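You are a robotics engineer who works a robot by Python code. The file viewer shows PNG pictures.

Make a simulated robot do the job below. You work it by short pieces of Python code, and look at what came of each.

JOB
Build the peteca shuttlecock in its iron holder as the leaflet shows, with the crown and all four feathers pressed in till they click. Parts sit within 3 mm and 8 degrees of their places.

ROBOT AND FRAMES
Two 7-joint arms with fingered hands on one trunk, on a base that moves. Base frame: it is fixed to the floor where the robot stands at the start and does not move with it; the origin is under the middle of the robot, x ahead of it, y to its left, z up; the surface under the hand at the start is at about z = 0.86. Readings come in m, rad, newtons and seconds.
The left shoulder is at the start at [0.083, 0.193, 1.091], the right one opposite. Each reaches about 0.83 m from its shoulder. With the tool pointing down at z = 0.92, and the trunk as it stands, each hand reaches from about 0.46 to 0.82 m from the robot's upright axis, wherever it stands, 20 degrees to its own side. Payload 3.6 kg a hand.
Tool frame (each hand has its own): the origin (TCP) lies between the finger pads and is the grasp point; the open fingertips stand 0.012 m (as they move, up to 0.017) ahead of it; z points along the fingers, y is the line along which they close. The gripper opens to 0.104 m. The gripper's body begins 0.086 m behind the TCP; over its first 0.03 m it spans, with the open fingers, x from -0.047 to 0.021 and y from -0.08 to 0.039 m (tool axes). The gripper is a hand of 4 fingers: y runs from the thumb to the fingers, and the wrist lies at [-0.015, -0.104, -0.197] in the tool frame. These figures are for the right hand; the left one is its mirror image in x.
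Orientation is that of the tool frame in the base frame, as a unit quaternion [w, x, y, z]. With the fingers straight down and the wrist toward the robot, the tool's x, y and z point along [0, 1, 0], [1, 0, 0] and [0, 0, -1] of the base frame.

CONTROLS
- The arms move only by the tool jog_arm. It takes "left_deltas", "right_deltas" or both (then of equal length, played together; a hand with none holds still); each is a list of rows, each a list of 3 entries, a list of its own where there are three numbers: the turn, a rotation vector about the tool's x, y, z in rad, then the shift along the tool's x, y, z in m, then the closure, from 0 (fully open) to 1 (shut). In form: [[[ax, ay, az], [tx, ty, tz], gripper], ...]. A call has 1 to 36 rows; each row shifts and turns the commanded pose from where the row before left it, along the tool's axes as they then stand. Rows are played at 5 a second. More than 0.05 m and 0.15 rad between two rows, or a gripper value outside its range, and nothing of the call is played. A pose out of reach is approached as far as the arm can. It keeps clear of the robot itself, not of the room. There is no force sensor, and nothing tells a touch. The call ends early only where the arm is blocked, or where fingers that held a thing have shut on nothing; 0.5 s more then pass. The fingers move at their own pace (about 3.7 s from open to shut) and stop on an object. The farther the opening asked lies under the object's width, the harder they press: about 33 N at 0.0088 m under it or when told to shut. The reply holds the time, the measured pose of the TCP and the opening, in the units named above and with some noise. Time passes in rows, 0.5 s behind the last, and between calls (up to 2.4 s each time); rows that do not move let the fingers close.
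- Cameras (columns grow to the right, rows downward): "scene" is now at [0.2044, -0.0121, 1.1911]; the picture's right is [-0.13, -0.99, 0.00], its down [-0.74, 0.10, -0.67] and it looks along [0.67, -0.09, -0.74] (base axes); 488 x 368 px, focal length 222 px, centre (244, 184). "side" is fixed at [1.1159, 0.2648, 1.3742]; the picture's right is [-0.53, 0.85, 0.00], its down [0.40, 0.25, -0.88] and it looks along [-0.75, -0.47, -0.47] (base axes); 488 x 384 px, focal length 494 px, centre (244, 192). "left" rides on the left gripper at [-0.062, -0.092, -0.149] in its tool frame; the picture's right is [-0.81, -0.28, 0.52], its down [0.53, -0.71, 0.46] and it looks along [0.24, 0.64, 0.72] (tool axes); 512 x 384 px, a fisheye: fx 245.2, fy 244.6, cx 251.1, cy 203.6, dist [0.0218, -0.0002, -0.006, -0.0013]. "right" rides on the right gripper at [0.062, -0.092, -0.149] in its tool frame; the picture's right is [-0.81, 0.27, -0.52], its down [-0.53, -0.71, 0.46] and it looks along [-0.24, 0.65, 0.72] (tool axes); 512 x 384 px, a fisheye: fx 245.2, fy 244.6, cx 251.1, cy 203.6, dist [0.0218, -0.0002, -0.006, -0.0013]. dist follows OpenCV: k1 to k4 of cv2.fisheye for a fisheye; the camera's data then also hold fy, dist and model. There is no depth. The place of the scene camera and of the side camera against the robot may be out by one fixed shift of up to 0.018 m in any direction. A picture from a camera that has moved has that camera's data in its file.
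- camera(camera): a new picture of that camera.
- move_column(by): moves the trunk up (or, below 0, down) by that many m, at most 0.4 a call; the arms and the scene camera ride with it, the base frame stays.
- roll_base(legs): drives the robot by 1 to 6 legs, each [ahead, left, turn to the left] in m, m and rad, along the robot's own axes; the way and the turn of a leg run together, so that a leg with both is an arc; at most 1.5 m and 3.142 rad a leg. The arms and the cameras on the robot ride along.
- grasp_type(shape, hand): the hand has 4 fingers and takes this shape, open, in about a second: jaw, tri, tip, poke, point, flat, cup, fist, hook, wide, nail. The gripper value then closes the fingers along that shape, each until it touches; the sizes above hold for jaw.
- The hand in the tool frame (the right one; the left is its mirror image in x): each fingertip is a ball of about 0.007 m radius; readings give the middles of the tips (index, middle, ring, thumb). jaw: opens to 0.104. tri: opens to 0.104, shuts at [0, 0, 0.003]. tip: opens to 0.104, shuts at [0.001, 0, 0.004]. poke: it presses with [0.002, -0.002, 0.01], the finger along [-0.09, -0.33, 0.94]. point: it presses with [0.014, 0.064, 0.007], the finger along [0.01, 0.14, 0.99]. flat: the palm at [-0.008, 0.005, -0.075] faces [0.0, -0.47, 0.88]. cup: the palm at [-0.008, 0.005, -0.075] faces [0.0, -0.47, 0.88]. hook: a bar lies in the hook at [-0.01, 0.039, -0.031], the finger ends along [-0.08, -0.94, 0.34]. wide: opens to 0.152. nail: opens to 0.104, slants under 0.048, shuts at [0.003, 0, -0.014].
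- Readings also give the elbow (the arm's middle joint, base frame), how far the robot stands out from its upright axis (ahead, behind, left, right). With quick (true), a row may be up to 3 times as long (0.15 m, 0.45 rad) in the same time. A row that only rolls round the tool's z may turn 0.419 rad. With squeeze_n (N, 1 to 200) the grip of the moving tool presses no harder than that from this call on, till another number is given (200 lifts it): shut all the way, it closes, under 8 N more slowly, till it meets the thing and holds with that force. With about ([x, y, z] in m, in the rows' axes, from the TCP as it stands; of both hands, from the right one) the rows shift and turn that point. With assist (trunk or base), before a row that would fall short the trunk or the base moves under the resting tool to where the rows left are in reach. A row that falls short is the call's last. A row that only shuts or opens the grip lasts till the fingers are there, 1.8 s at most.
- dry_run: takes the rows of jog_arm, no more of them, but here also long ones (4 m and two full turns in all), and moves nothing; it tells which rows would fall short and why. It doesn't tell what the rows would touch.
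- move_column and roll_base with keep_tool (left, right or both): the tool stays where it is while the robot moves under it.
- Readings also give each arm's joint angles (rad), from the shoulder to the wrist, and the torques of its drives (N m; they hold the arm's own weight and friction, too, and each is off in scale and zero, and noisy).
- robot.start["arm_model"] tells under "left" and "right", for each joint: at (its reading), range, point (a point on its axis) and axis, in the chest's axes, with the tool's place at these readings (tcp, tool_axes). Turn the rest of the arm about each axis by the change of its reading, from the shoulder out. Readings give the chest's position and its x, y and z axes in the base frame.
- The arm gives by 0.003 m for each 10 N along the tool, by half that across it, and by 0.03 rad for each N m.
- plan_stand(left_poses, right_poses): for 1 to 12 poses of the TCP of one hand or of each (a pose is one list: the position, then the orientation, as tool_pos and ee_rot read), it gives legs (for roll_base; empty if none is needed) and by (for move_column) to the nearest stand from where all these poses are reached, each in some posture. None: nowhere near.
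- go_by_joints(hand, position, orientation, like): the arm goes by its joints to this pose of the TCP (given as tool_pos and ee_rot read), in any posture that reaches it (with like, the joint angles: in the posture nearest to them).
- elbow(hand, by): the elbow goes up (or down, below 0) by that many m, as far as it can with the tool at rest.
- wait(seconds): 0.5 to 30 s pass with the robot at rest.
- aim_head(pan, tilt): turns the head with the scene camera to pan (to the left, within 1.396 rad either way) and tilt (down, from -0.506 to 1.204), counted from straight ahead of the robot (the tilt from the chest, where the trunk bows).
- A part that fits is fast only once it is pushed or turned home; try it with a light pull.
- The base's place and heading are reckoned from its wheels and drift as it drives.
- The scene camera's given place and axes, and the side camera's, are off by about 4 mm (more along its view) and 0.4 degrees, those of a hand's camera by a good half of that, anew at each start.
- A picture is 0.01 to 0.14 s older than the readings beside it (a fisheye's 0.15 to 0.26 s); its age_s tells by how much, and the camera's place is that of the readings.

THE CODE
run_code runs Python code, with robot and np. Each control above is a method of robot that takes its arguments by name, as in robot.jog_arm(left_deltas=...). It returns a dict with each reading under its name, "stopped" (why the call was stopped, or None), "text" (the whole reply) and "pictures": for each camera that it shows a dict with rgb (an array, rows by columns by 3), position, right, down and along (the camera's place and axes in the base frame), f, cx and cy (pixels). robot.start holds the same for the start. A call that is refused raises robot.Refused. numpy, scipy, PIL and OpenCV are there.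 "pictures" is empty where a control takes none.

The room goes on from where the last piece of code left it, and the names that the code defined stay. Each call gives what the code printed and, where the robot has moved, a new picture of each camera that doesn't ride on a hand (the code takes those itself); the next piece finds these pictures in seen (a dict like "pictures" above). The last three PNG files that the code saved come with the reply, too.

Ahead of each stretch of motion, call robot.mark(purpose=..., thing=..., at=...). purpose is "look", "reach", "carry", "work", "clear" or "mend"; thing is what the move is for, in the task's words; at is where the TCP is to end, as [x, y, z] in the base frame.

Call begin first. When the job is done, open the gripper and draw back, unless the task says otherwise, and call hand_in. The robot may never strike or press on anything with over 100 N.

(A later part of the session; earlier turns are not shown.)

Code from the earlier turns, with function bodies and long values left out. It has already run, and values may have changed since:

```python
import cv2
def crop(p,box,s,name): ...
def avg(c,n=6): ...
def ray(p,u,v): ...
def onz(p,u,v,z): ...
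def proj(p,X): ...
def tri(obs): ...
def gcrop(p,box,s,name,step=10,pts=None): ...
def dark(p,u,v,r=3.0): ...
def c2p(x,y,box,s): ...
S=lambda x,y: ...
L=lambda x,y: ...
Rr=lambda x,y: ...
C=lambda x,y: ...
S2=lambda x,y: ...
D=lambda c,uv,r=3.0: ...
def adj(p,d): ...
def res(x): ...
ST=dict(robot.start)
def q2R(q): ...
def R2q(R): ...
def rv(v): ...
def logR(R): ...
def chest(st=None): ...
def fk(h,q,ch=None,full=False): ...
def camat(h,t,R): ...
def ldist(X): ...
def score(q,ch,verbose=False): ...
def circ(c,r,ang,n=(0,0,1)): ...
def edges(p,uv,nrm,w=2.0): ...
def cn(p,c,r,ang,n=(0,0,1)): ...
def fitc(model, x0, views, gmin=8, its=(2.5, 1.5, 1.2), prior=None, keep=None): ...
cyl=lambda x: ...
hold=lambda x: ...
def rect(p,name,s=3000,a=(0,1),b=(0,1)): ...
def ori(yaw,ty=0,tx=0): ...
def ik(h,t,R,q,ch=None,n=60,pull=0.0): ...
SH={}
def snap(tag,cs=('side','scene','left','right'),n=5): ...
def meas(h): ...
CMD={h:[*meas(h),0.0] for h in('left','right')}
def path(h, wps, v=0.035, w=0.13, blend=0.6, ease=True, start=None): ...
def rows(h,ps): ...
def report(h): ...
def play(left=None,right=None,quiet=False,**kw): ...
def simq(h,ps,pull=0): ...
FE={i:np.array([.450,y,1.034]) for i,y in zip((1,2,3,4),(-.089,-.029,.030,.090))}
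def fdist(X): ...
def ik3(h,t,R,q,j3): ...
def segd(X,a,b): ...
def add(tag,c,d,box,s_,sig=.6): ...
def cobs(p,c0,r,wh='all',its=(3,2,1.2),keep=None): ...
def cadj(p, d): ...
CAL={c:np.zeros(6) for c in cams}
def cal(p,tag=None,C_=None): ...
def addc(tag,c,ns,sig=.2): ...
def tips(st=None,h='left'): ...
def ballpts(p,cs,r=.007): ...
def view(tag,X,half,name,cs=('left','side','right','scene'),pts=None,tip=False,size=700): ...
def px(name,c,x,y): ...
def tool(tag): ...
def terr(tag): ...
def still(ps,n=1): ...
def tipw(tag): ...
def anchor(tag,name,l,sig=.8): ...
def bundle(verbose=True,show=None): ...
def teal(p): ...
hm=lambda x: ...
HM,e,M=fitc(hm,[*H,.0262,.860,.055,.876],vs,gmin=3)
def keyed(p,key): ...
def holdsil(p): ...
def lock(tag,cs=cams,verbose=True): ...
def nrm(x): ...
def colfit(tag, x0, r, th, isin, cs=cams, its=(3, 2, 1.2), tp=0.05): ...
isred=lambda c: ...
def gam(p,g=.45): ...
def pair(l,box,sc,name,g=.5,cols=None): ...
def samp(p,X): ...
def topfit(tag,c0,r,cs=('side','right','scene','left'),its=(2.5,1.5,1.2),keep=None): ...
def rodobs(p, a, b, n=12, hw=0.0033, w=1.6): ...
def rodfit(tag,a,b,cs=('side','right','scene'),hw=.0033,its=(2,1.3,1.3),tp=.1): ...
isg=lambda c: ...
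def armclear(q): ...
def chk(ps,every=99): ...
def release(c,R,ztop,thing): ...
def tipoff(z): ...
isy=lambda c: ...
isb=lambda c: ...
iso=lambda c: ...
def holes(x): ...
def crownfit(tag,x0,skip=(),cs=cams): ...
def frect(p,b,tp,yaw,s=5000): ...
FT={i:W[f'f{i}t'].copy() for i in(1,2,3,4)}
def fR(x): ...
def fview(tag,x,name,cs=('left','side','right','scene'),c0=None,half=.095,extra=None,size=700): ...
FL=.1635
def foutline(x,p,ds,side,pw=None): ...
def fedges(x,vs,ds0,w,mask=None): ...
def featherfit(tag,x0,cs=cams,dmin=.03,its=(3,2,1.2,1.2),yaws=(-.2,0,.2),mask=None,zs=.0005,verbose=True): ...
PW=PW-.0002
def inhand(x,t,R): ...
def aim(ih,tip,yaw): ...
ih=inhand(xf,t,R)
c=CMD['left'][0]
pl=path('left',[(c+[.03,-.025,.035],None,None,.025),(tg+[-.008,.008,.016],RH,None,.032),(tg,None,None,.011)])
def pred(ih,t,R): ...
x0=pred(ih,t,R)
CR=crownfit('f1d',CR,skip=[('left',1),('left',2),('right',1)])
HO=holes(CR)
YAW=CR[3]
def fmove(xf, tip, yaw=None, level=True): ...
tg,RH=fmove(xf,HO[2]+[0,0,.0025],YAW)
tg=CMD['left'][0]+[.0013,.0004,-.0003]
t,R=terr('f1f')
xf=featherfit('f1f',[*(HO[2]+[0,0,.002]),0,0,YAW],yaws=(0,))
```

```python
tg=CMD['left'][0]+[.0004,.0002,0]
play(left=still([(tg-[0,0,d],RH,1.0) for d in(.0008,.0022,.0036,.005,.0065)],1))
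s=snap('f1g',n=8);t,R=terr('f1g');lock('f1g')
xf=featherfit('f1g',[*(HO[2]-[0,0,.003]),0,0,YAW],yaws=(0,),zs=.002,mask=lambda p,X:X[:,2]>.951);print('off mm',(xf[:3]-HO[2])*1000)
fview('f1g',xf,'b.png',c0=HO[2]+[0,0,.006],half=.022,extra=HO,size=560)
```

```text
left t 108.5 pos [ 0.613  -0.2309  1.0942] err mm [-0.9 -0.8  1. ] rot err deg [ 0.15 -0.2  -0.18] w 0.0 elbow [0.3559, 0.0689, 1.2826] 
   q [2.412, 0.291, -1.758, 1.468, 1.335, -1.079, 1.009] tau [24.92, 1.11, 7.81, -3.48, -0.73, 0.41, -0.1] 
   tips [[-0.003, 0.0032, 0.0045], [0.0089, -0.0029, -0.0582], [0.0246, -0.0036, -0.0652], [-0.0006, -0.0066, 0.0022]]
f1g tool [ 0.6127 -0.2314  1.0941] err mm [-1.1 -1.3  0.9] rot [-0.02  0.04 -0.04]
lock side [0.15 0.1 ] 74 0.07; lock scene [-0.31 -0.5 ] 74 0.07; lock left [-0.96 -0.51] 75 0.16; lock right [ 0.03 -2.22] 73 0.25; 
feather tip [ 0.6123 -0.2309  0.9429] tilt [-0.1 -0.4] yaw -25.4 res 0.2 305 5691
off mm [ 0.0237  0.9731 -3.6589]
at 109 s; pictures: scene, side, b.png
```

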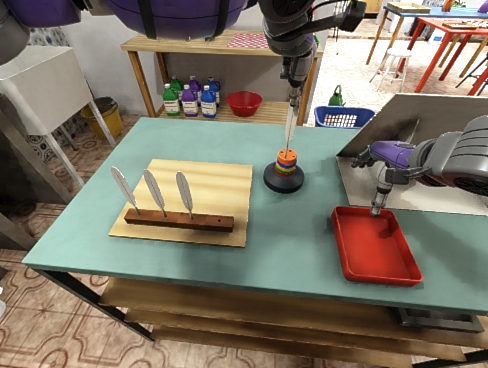

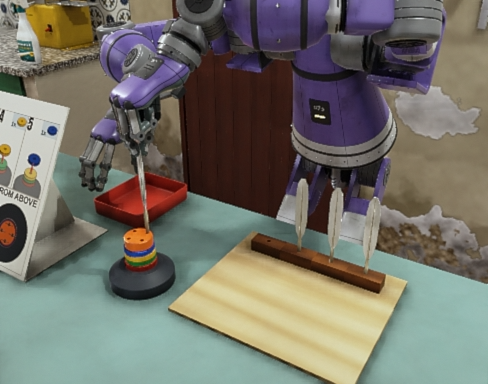

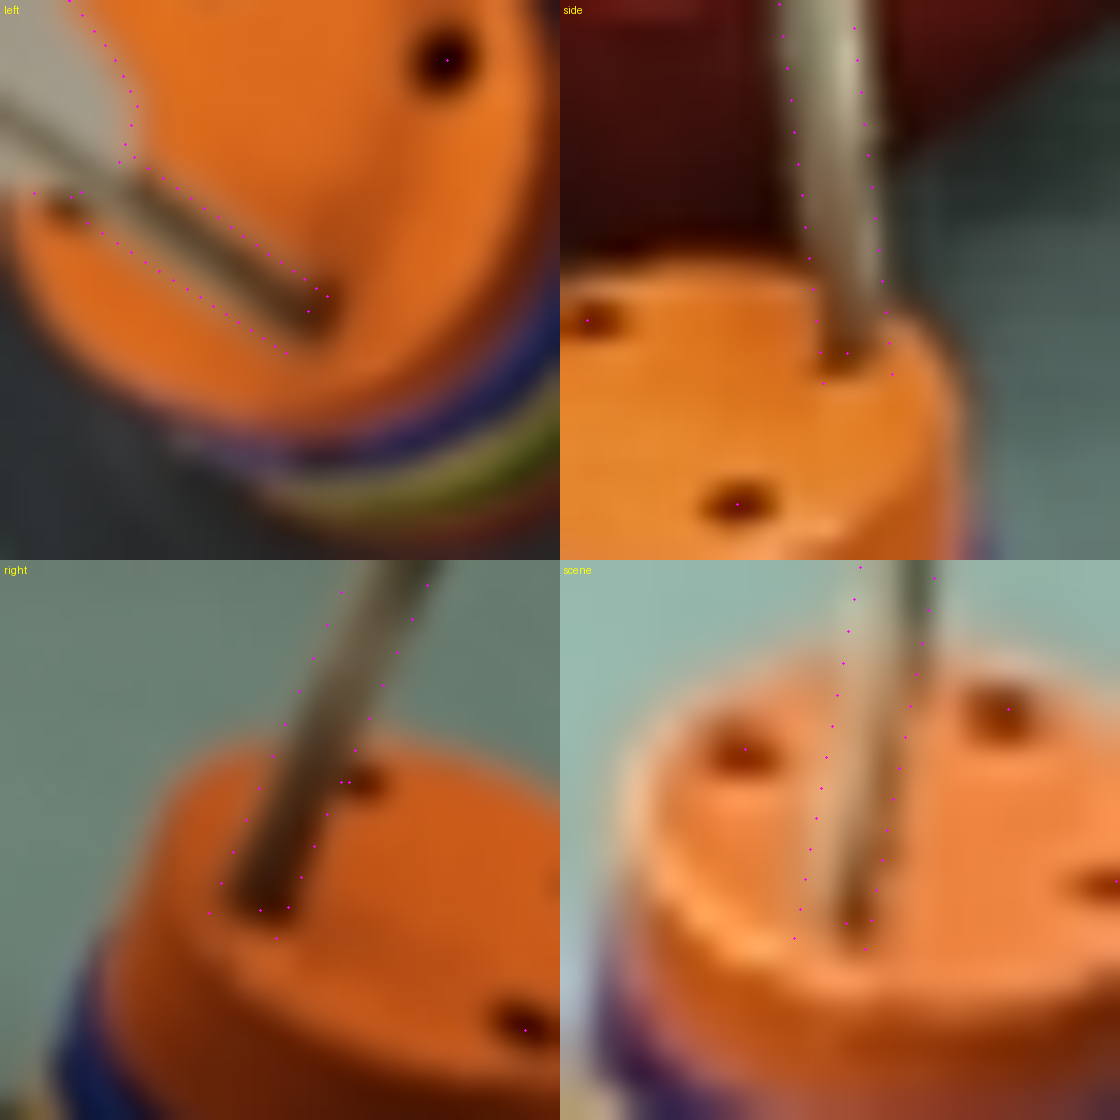

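```python
def force(tau0):
    t,R,pts,axs=fk('left',ST['left_joint angles'],full=True);J=np.cross(axs,t-pts)[:,2];d=np.array(tau0)-ST['left_joint torques'];w=1/np.array([.7,.7,.5,.4,.15,.12,.06])
    return float((J*w)@(d*w)/((J*w)@(J*w)))
tau0=np.mean([SH[k]['st']['left_joint torques'] for k in('f1e','f1f','f1g')],0)
c=CMD['left'][0].copy();robot.mark(purpose="work",thing="the first feather",at=(c-[0,0,.012]).tolist())
for ds in[(.002,.004,.006,.008),(.0095,.011),(.0125,.0135),(.015,.016)]:
    play(left=[(c-[0,0,d],RH,1.0) for d in ds]);Fz=force(tau0);print('F',round(Fz,1))
    if Fz>7:break
s=snap('f1h',n=8);t,R=terr('f1h');lock('f1h')
xf=featherfit('f1h',pred(inhand(xf,*tool('f1g')),t,R),yaws=(0,),zs=.003,mask=lambda p,X:X[:,2]>.951);print('off mm',(xf[:3]-HO[2])*1000)
fview('f1h',xf,'a.png')
```

```text
left t 109.6 pos [ 0.6129 -0.2299  1.087 ] err mm [-1.   0.2  1.8] rot err deg [-0.01 -0.18 -0.18] w 0.0 elbow [0.3557, 0.0715, 1.2796] 
   q [2.4, 0.295, -1.763, 1.48, 1.314, -1.07, 1.023] tau [22.43, 1.9, 6.79, -2.54, -0.4, 0.03, -0.15] 
   tips [[-0.003, 0.0032, 0.0045], [0.0089, -0.0029, -0.0582], [0.0246, -0.0036, -0.0652], [-0.0006, -0.0066, 0.0022]]
F 3.9
left t 110.0 pos [ 0.6138 -0.2289  1.0866] err mm [-0.1  1.2  4.4] rot err deg [-0.1  -0.25 -0.19] w 0.0 elbow [0.3576, 0.0685, 1.2776] 
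   q [2.398, 0.295, -1.763, 1.477, 1.312, -1.066, 1.023] tau [19.74, 1.08, 5.89, -2.43, -0.26, -0.08, -0.15] 
   tips [[-0.003, 0.0032, 0.0045], [0.0089, -0.0029, -0.0582], [0.0246, -0.0036, -0.0652], [-0.0006, -0.0066, 0.0022]]
F 6.8
left t 110.7 pos [ 0.6127 -0.2312  1.0866] err mm [-1.2 -1.1  6.9] rot err deg [-0.1  -0.25 -0.19] w 0.0 elbow [0.3576, 0.0685, 1.2776] 
   q [2.395, 0.295, -1.763, 1.478, 1.307, -1.065, 1.026] tau [16.3, 1.19, 4.45, -1.51, 0.28, -0.57, -0.21] 
   tips [[-0.003, 0.0032, 0.0045], [0.0089, -0.0029, -0.0582], [0.0246, -0.0036, -0.0652], [0.0001, -0.0055, 0.0018]]
F 12.5
f1h tool [ 0.6134 -0.2307  1.0865] err mm [-0.5 -0.5  6.8] rot [-0.15 -0.44 -0.16]
lock side [0.15 0.1 ] 74 0.07; lock scene [-0.1  -0.36] 74 0.07; lock left [ 0.4  -0.69] 76 0.2; lock right [ 1.09 -2.16] 70 0.24; 
feather tip [ 0.6127 -0.2314  0.9362] tilt [-0.  -0.3] yaw -25.4 res 0.22 279 5445
off mm [  0.4099   0.4202 -10.3243]
at 111 s; pictures: scene, side, a.png
```

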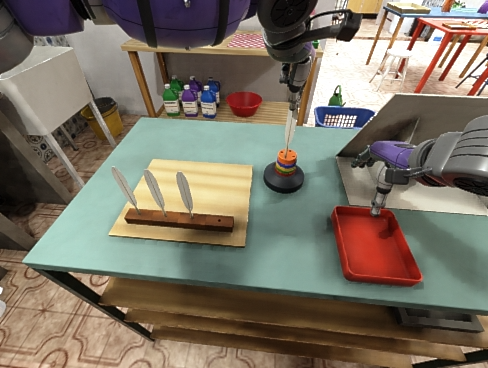

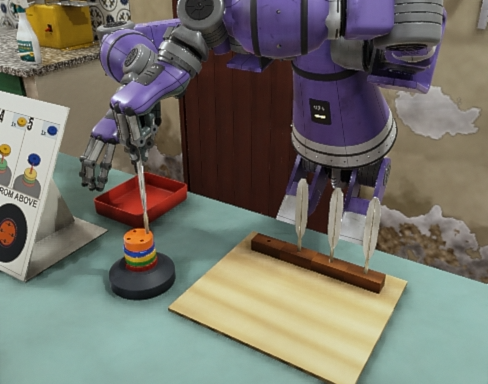

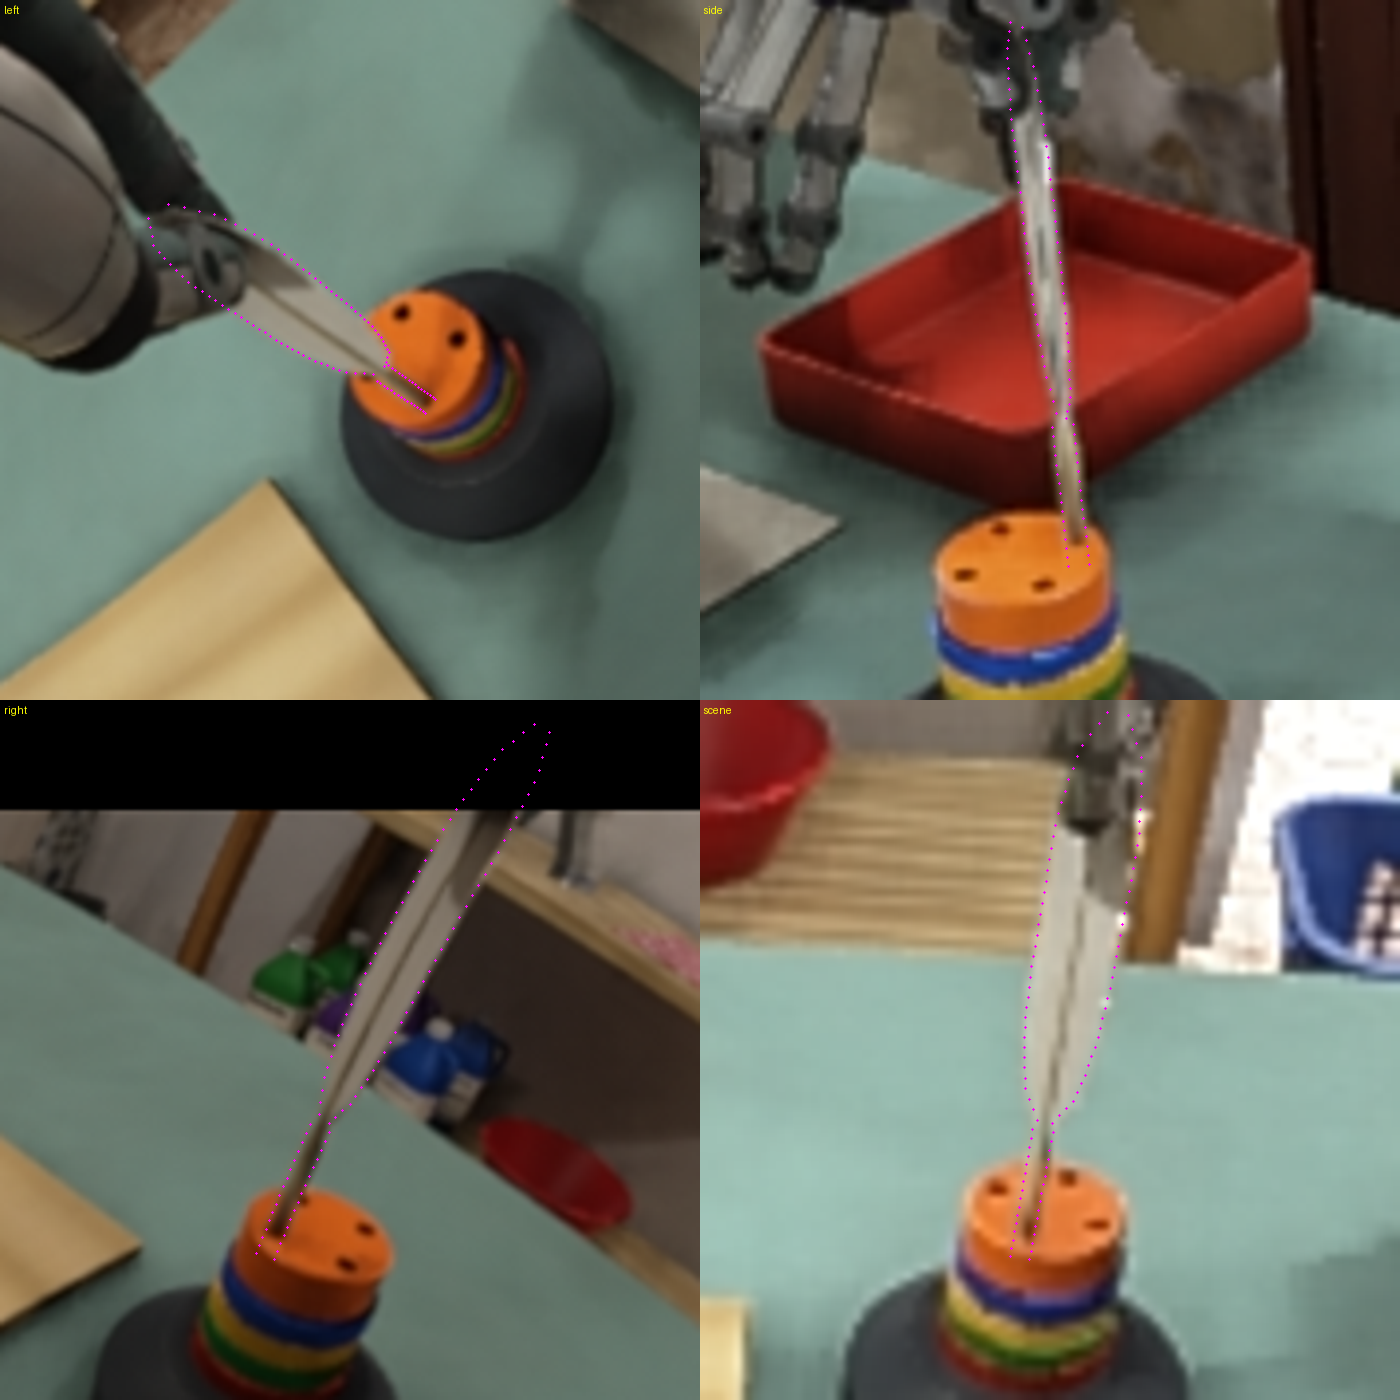

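```python
c=CMD['left'][0].copy()
play(left=still([(np.r_[c[:2],z],RH,1.0) for z in(1.083,1.086,1.088,1.0898)],2));print(force(tau0))
s=snap('f1i',n=8);t,R=terr('f1i');lock('f1i')
xf2=featherfit('f1i',xf+[0,0,.0025,0,0,0],yaws=(0,),zs=.003,mask=lambda p,X:X[:,2]>.953)
sk=[('left',1),2,('right',1)]
crownfit('f1h',CR,skip=sk);crownfit('f1i',CR+[0,0,.001,0,0,0],skip=sk)
pair([SH['f1h']['right'],SH['f1i']['right']],(122,65,192,165),7,'a.png',.6)
pair([SH['f1h']['side']],(100,70,170,170),9,'b.png',.6)
```

```text
left t 111.9 pos [ 0.6135 -0.2297  1.0895] err mm [-0.4  0.4 -0.3] rot err deg [ 0.07 -0.11 -0.02] w 0.0 elbow [0.3578, 0.0697, 1.2792] 
   q [2.4, 0.291, -1.752, 1.466, 1.321, -1.079, 1.011] tau [26.18, 1.13, 7.88, -3.29, -0.74, 0.41, -0.11] 
   tips [[-0.003, 0.0032, 0.0045], [0.0089, -0.0029, -0.0582], [0.0246, -0.0036, -0.0652], [0.0, -0.0071, 0.002]]
-0.914952118914223
f1i tool [ 0.6152 -0.2303  1.0907] err mm [ 1.3 -0.2  0.9] rot [-0.02  0.04 -0.11]
lock side [0.15 0.1 ] 74 0.07; lock scene [-0.15 -0.47] 74 0.07; lock left [ 1.25 -0.27] 74 0.18; lock right [-0.14 -1.69] 72 0.08; 
feather tip [ 0.6118 -0.2321  0.9396] tilt [0.8 0.2] yaw -24.6 res 0.31 308 4926
crown top [ 0.6272 -0.2388  0.9461] ang [-24.8  -0.4   0.8] res 0.1
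crown top [ 0.6271 -0.2386  0.9488] ang [-24.6  -0.9  -0.5] res 0.07
at 112 s; pictures: scene, side, a.png, b.png
```

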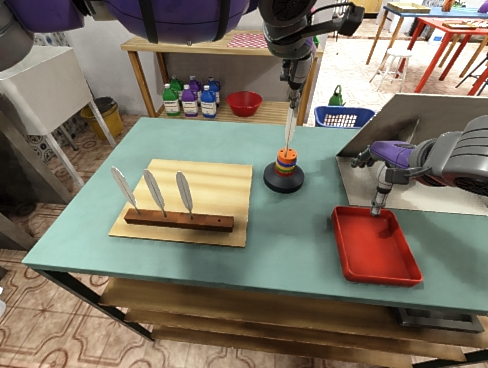

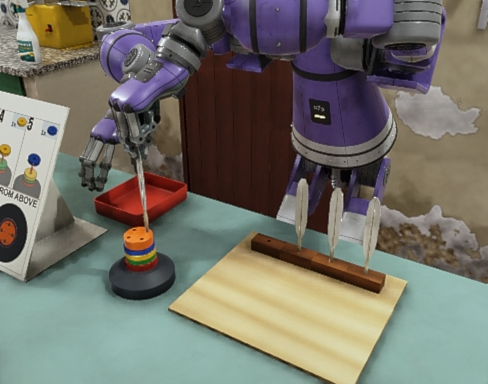

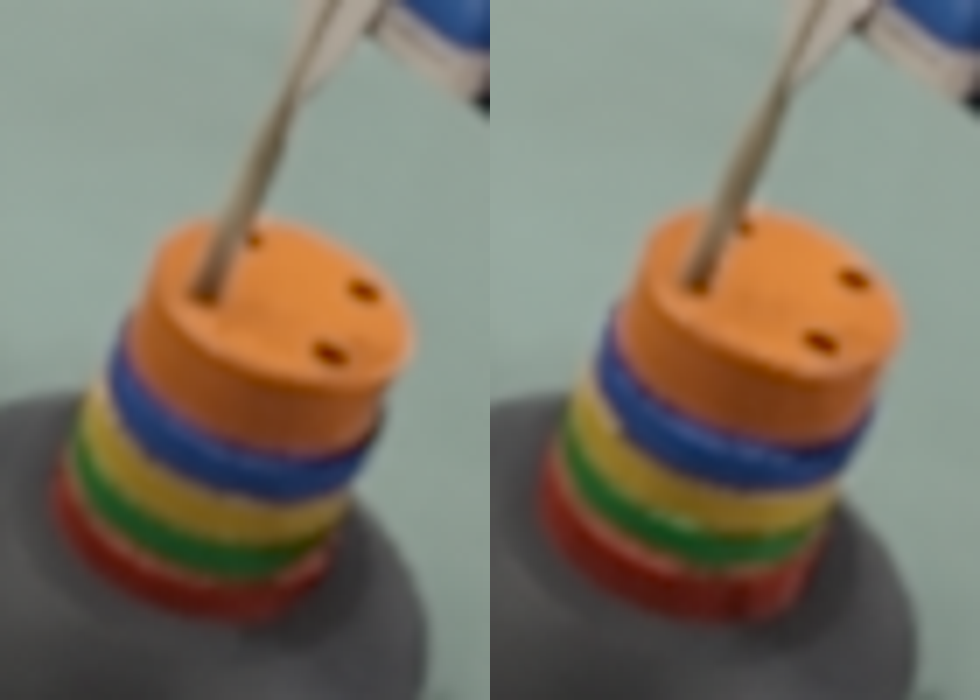

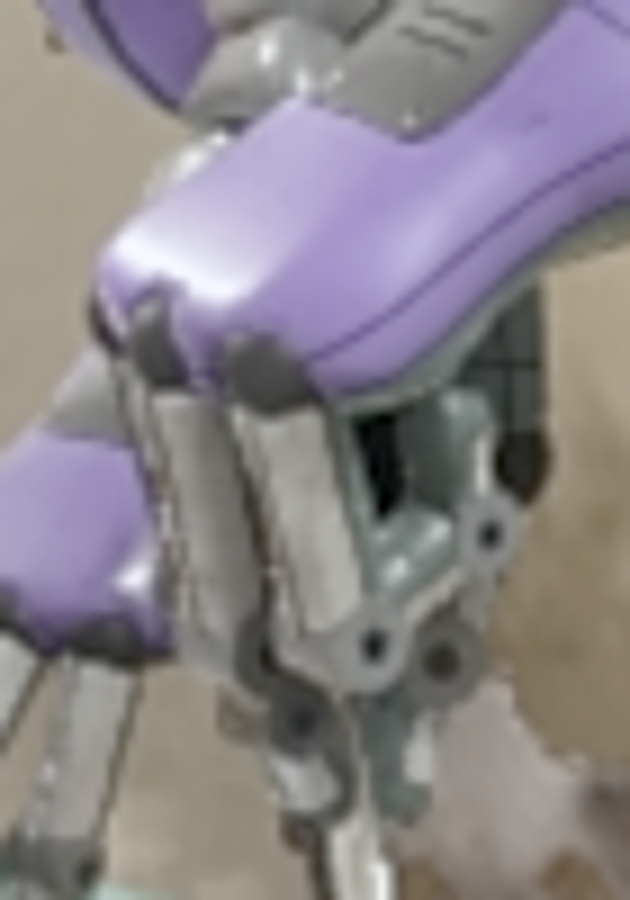

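```python
def frelease(z,thing,g=.85,dxy=(0,0)):
    c=CMD['left'][0].copy();R_=CMD['left'][1];c[2]=z;c[:2]+=dxy
    robot.mark(purpose="clear",thing=thing,at=[c[0],c[1],z+.045])
    rel=[(c+[0,0,.001],R_,1.0),(c,R_,1.0),(c,R_,1.0),(c,R_,g),(c,R_,g),(c+[0,0,.002],R_,g)]
    play(left=rel+path('left',[(c+[0,0,.02],None,g,.01),(c+[0,0,.045],None,g-.04,.018)],start=rel[-1],blend=.3),quiet=True)
frelease(1.0857,"the first feather")
s=snap('f1j');lock('f1j');print(ST['left_grip_width'],ST['left_fingertips'])
CR=crownfit('f1j',CR,skip=sk,cs=('side','right','scene'))
FX={2:featherfit('f1j',xf,yaws=(0,),zs=.003,mask=lambda p,X:X[:,2]>.951,cs=('side','right','scene'),dmin=.004)}
fview('f1j',FX[2],'a.png',size=560)
```

```text
lock side [0.15 0.11] 74 0.07; lock scene [ 0.01 -0.27] 74 0.07; lock left [ 1.59 -0.29] 77 0.26; lock right [-0.07 -1.78] 72 0.08; 
0.0203 [[-0.0001, 0.017, 0.0035], [0.0081, -0.0037, -0.0475], [0.0252, -0.0074, -0.0543], [0.0001, -0.018, 0.0034]]
crown top [ 0.6269 -0.2386  0.9459] ang [-23.8  -1.7  -0.7] res 0.08
feather tip [ 0.6114 -0.2322  0.9366] tilt [0.1 0.1] yaw -24.8 res 0.28 276 5125
at 115 s; pictures: scene, side, a.png
```

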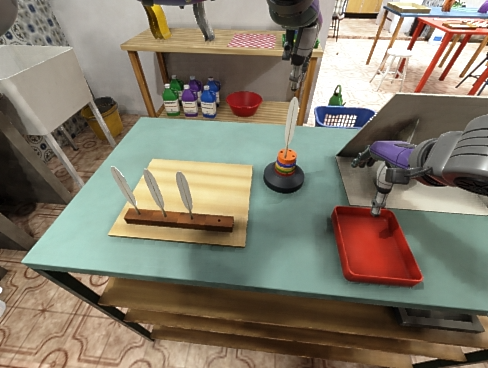

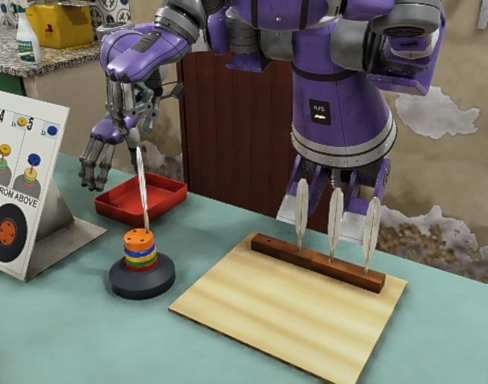

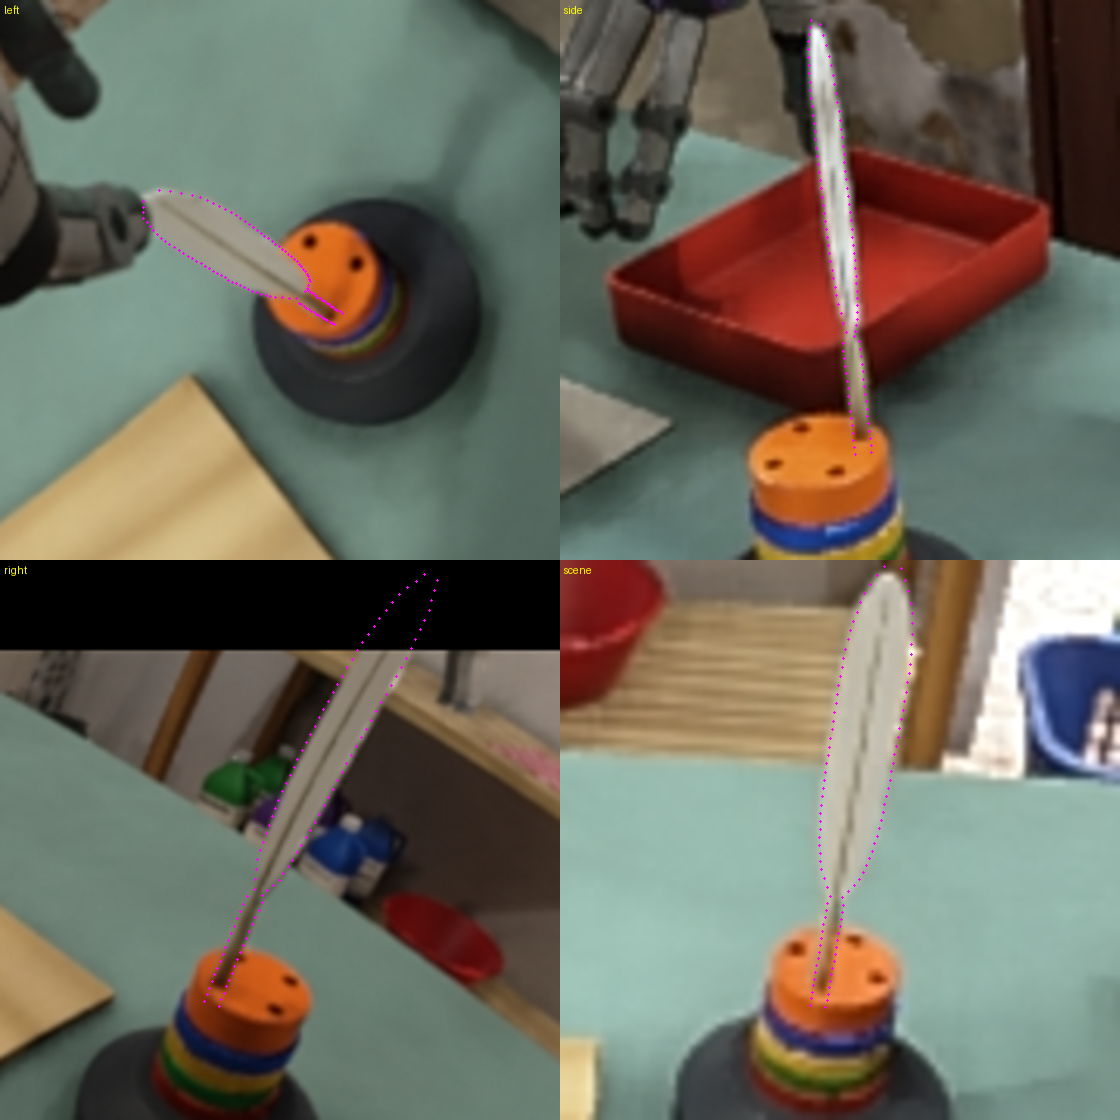

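```python
FT.update({2:np.array([.4513,-.0329,1.0295]),3:np.array([.4506,.0273,1.0295]),4:np.array([.4498,.0872,1.0295])});FE.pop(1)
CR=np.array([.6269,-.2386,.9463,np.radians(-24.4),0,0]);HO=holes(CR);YAW=CR[3]
ih1=inhand(np.r_[.6116,-.2324,.9493,np.radians([.5,.1,-25.7])],*tool('f1f'))
def tool2(tag):
    t,R=tool(tag);st=SH[tag]['st'];t2=np.array(st['left_tool_pos']);ta=(t+t2)/2
    if (tag,'left') in CAL:
        v=HM[:3]-SH[tag]['left']['position'];v/=np.linalg.norm(v);tl=t+CAL[(tag,'left')][:3];ta=tl+v*(v@(ta-tl))
    print(tag,'tool2 err',((ta-CMD['left'][0])*1000).round(1));return ta,R
def fpick(i,thing,dx=0.0,ty=0,depth=.015):
    f=FT[i];Rp=ori(2,ty);g=f+[.001,.0013+dx,-depth]-Rp@[0,0,.0043];c=CMD['left'][0]
    robot.mark(purpose="reach",thing=thing,at=g.tolist())
    pl=path('left',[(c+[-.015,.025,.004],None,.78,.03),(g+[.02,-.012,.075],Rp,.74,.038),(g+[0,0,.04],None,.74,.022),(g+[0,0,.02],None,.76,.014),(g,None,.8,.009)]);chk(pl)
    play(left=pl+[(g,Rp,.86),(g,Rp,1.0),(g,Rp,1.0)],squeeze_n=18);FE.pop(i)
def fcarry(hole,via,tag,thing,ih):
    c=CMD['left'][0];wps=[(c+[0,0,.02],None,None,.007),(c+[0,0,.05],None,None,.016)]
    robot.mark(purpose="carry",thing=thing,at=aim(ih,HO[hole]-[0,0,.0105],YAW)[0].tolist())
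    p0=aim(ih,via[0],YAW)[0];wps.append((c+np.r_[(p0-c)[:2]*.2,.095],None,None,.026))
    for k,v in enumerate(via): wps.append((*aim(ih,v,YAW),None,.032 if k<len(via)-1 else .016))
    pl=path('left',wps);chk(pl);play(left=still(pl,2))
    snap(tag,n=8);lock(tag);t,R=tool2(tag);x0=pred(ih,t,R);fview(tag,x0,'a.png');return x0,t,R
fpick(2,"the second feather")
snap('f2b',('left','side','scene'));view('f2b',FT[2]-[0,0,.05],.08,'b.png',cs=('left','side'),size=500)
nn=np.array([np.cos(YAW),np.sin(YAW),0]);ww=np.array([-np.sin(YAW),np.cos(YAW),0]);zz=np.array([0,0,1.])
x0,t,R=fcarry(0,[HO[0]+.085*ww-.015*nn+.03*zz,HO[0]+.055*ww+.026*zz],'f2c',"the second feather",ih1)
```

```text
15 rows; rack feathers: hand 0.049 cam 0.169 arm 0.161 leaf 0.153 [ 2.5   0.97 -1.92  2.36  1.12 -1.32  1.5 ] every row is in reach
left t 120.6 pos [ 0.4526 -0.03    1.0176] err mm [ 0.3  1.6 -1.2] rot err deg [ 0.24 -0.08 -0.22] w 0.0001 elbow [0.2518, 0.2486, 1.2524] 
   q [2.47, 0.977, -1.904, 2.36, 1.1, -1.33, 1.491] tau [16.68, -2.03, 7.12, -2.1, -0.78, -0.03, -0.12] 
   tips [[-0.0016, 0.0039, 0.0035], [0.0091, -0.004, -0.0549], [0.0243, -0.0064, -0.0634], [0.0, -0.0071, 0.0014]]
18 rows; rack feathers: hand 0.056 cam 0.198 arm 0.166 leaf 0.201 [ 2.4   0.28 -1.72  1.23  1.42 -1.07  0.77] every row is in reach
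left t 124.7 pos [ 0.6633 -0.1947  1.1234] err mm [-1.5 -0.   0.5] rot err deg [-0.1  -0.21  0.05] w 0.0001 elbow [0.3571, 0.0675, 1.2812] 
   q [2.403, 0.284, -1.724, 1.236, 1.417, -1.07, 0.78] tau [26.95, 1.7, 7.37, -2.61, -0.58, 0.62, -0.09] 
   tips [[-0.0016, 0.0039, 0.0035], [0.0094, -0.0033, -0.0579], [0.0253, -0.0042, -0.0644], [0.0, -0.0071, 0.0014]]
lock side [0.18 0.06] 74 0.08; lock scene [-0.12 -0.42] 74 0.06; lock left [0.42 0.89] 72 0.1; lock right [ 0.01 -1.72] 68 0.15; 
f2c tool2 err [-0.   0.7  1. ]
at 125 s; pictures: scene, side, b.png, a.png
```

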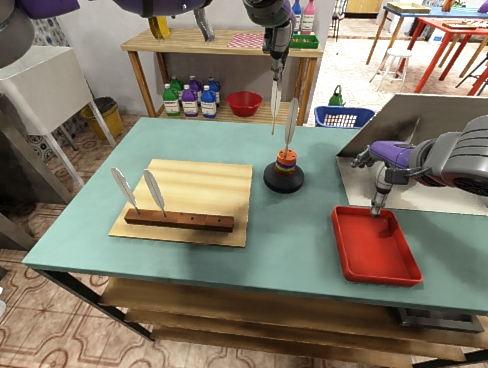

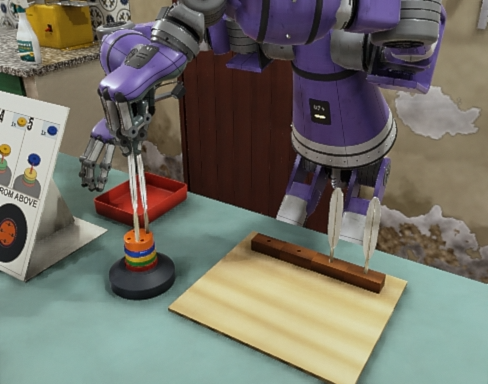

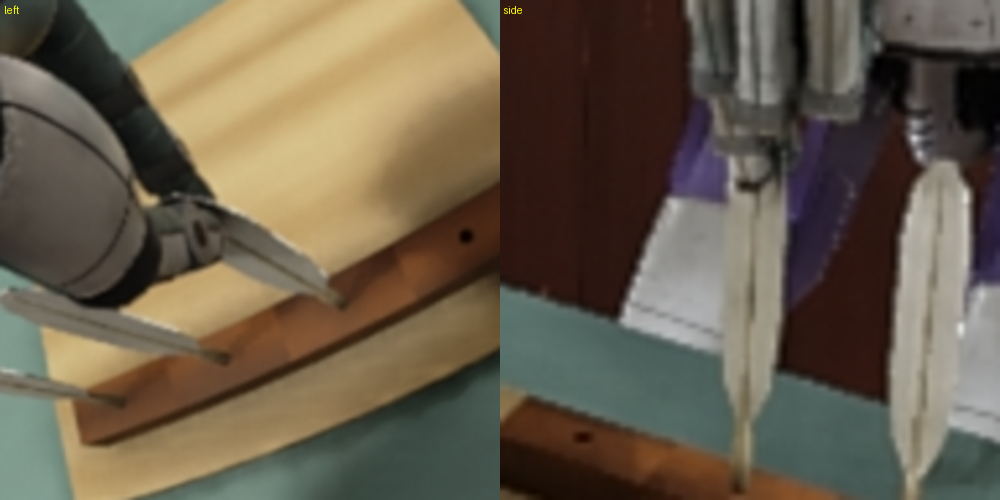

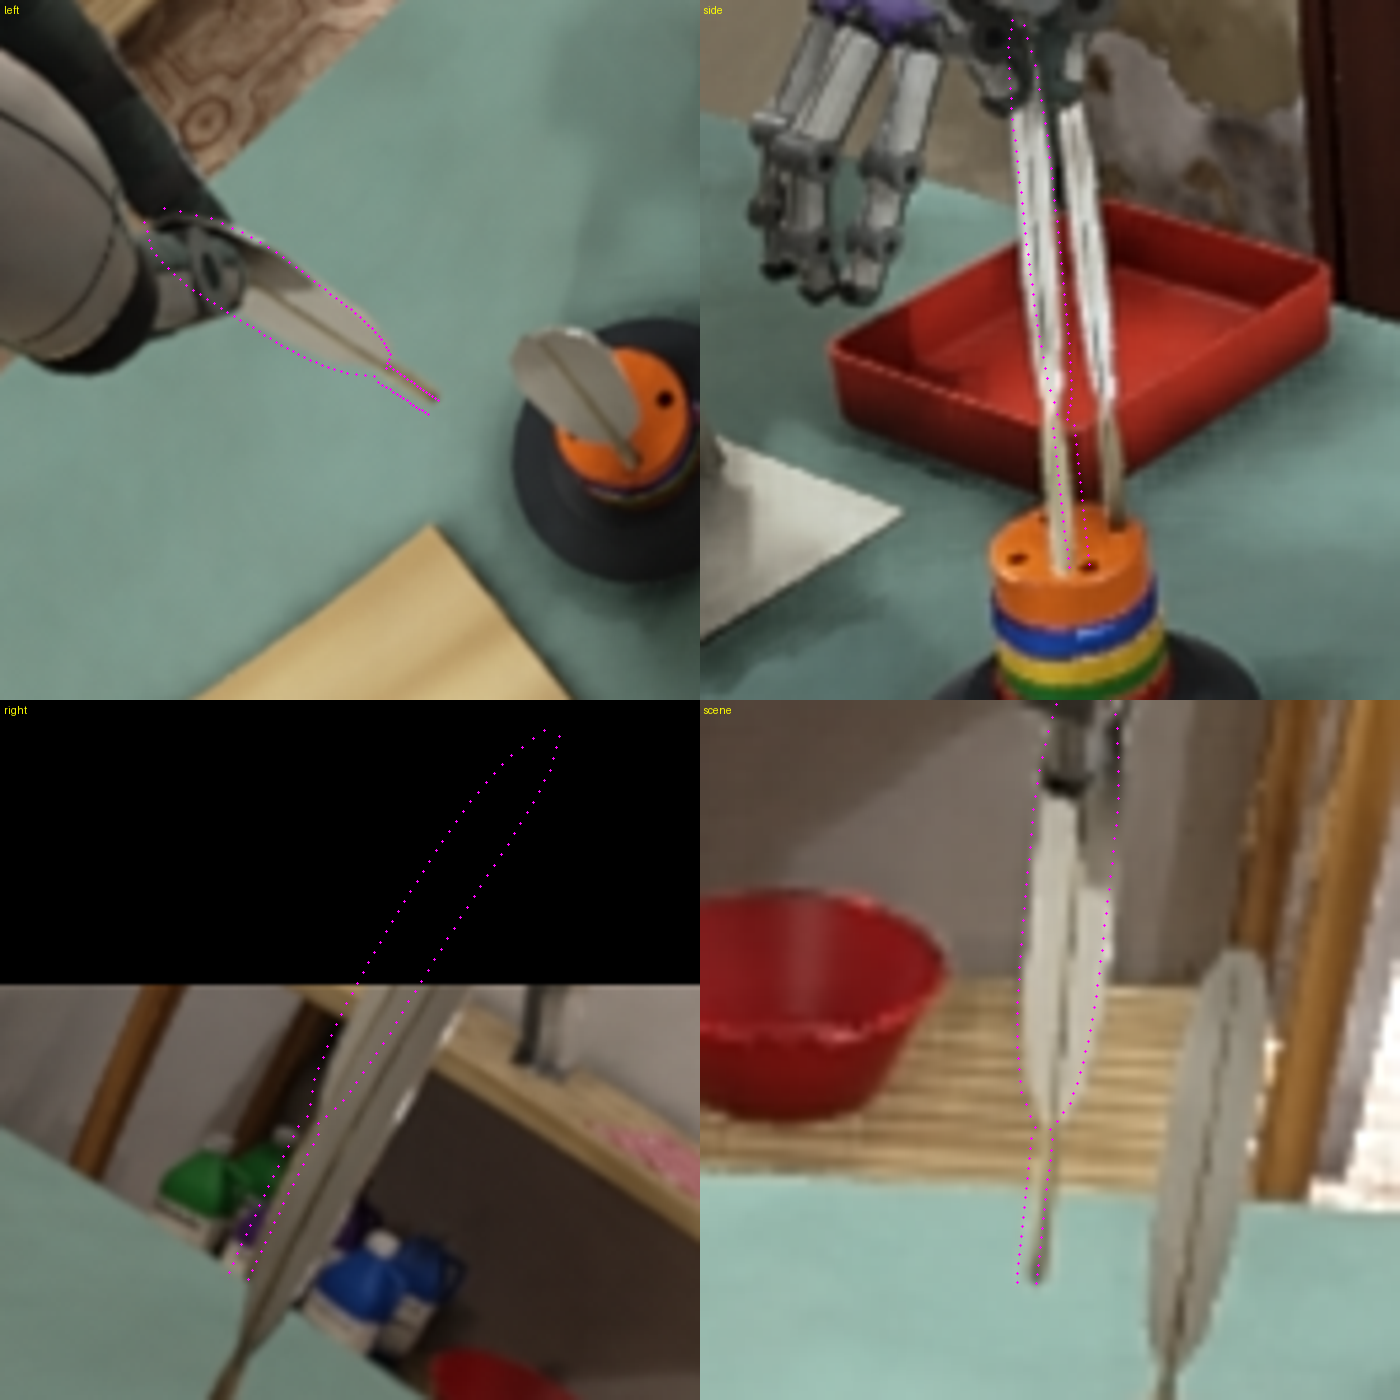

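```python
def finit(tag,x0,d,name='a.png'):
    Xt,e=tri([(cal(SH[tag][c],tag),*px(name,c,*xy)) for c,xy in d.items()]);print(Xt,e)
    g=x0[:3]+fR(x0)[:,2]*.148;a=g-Xt;return np.r_[Xt,a[:2]/a[2],x0[5]]
xf=featherfit('f2c',finit('f2c',x0,dict(left=(437,399),side=(1062,573),scene=(1033,1281))),cs=('left','side','scene'),yaws=(-.1,0,.1),its=(2,1.5,1.2,1.2))
fview('f2c',xf,'c.png',cs=('left','side'),size=500)
ih=inhand(xf,t,R);ESS=np.array([-.0002,-.0006,.0004])
def fhover(hole,ih,via,tag,h=.003):
    tg,RH=aim(ih,HO[hole]+[0,0,h]-ESS,YAW)
    pl=path('left',[(tg+v,RH,None,.018) for v in via]+[(tg+[0,0,.012],RH,None,.014),(tg,RH,None,.004)],blend=.5)
    play(left=still(pl,2));snap(tag,n=8);lock(tag);t,R=tool2(tag);x0=pred(ih,t,R);print('pred off',(x0[:3]-HO[hole])*1000);return x0,t,R
def occl(others,zmin=.949):
    def m(p,X):
        ok=X[:,2]>zmin;uv=proj(p,X)
        for xo in others:
            ds=np.linspace(0,FL-.01,40);poly=np.r_[proj(p,foutline(xo,p,ds,-1)),proj(p,foutline(xo,p,ds,1))[::-1]].astype(np.float32)
            ok&=np.array([cv2.pointPolygonTest(poly,(float(u),float(v)),True)<-2.2 for u,v in uv])
        return ok
    return m
assert abs(np.degrees(xf[3:5])).max()<4
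x0,t,R=fhover(0,ih,[.02*ww+.02*zz],'f2d')
xf=featherfit('f2d',x0,yaws=(0,),its=(2,1.5,1.2,1.2),mask=occl(FX.values()));print('off mm',(xf[:3]-HO[0])*1000)
fview('f2d',xf,'a.png',size=560);fview('f2d',xf,'b.png',c0=HO[0]+[0,0,.006],half=.025,extra=HO,size=560)
```

```text
[ 0.668  -0.1975  0.9734] [array([-0.4, -0.5]), array([0.7, 0. ]), array([0.3, 0.1])]
feather tip [ 0.6678 -0.1986  0.9737] tilt [-1.7  1.5] yaw -23.2 res 0.21 250 4738
left t 127.0 pos [ 0.6419 -0.2457  1.0989] err mm [-1.4 -1.7 -0.3] rot err deg [ 0.2  -0.11 -0.02] w 0.0001 elbow [0.365, 0.0323, 1.2818] 
   q [2.384, 0.173, -1.747, 1.236, 1.395, -1.087, 0.871] tau [26.48, 1.54, 7.38, -3.29, -0.57, 0.42, -0.14] 
   tips [[-0.0016, 0.0039, 0.0035], [0.0094, -0.0033, -0.0579], [0.0253, -0.0042, -0.0644], [-0.0012, -0.0063, 0.0019]]
lock side [0.13 0.1 ] 73 0.07; lock scene [-0.05 -0.38] 74 0.07; lock left [0.39 0.19] 72 0.16; lock right [ 0.21 -1.52] 72 0.09; 
f2d tool2 err [-0.5 -2.3 -0.1]
pred off [ 0.2107 -1.2839  2.4879]
feather tip [ 0.64   -0.2476  0.9506] tilt [ 0.4 -0.1] yaw -25.8 res 0.31 294 4680
off mm [-1.5777 -2.3975  4.3493]
at 127 s; pictures: scene, side, c.png, a.png, b.png
```

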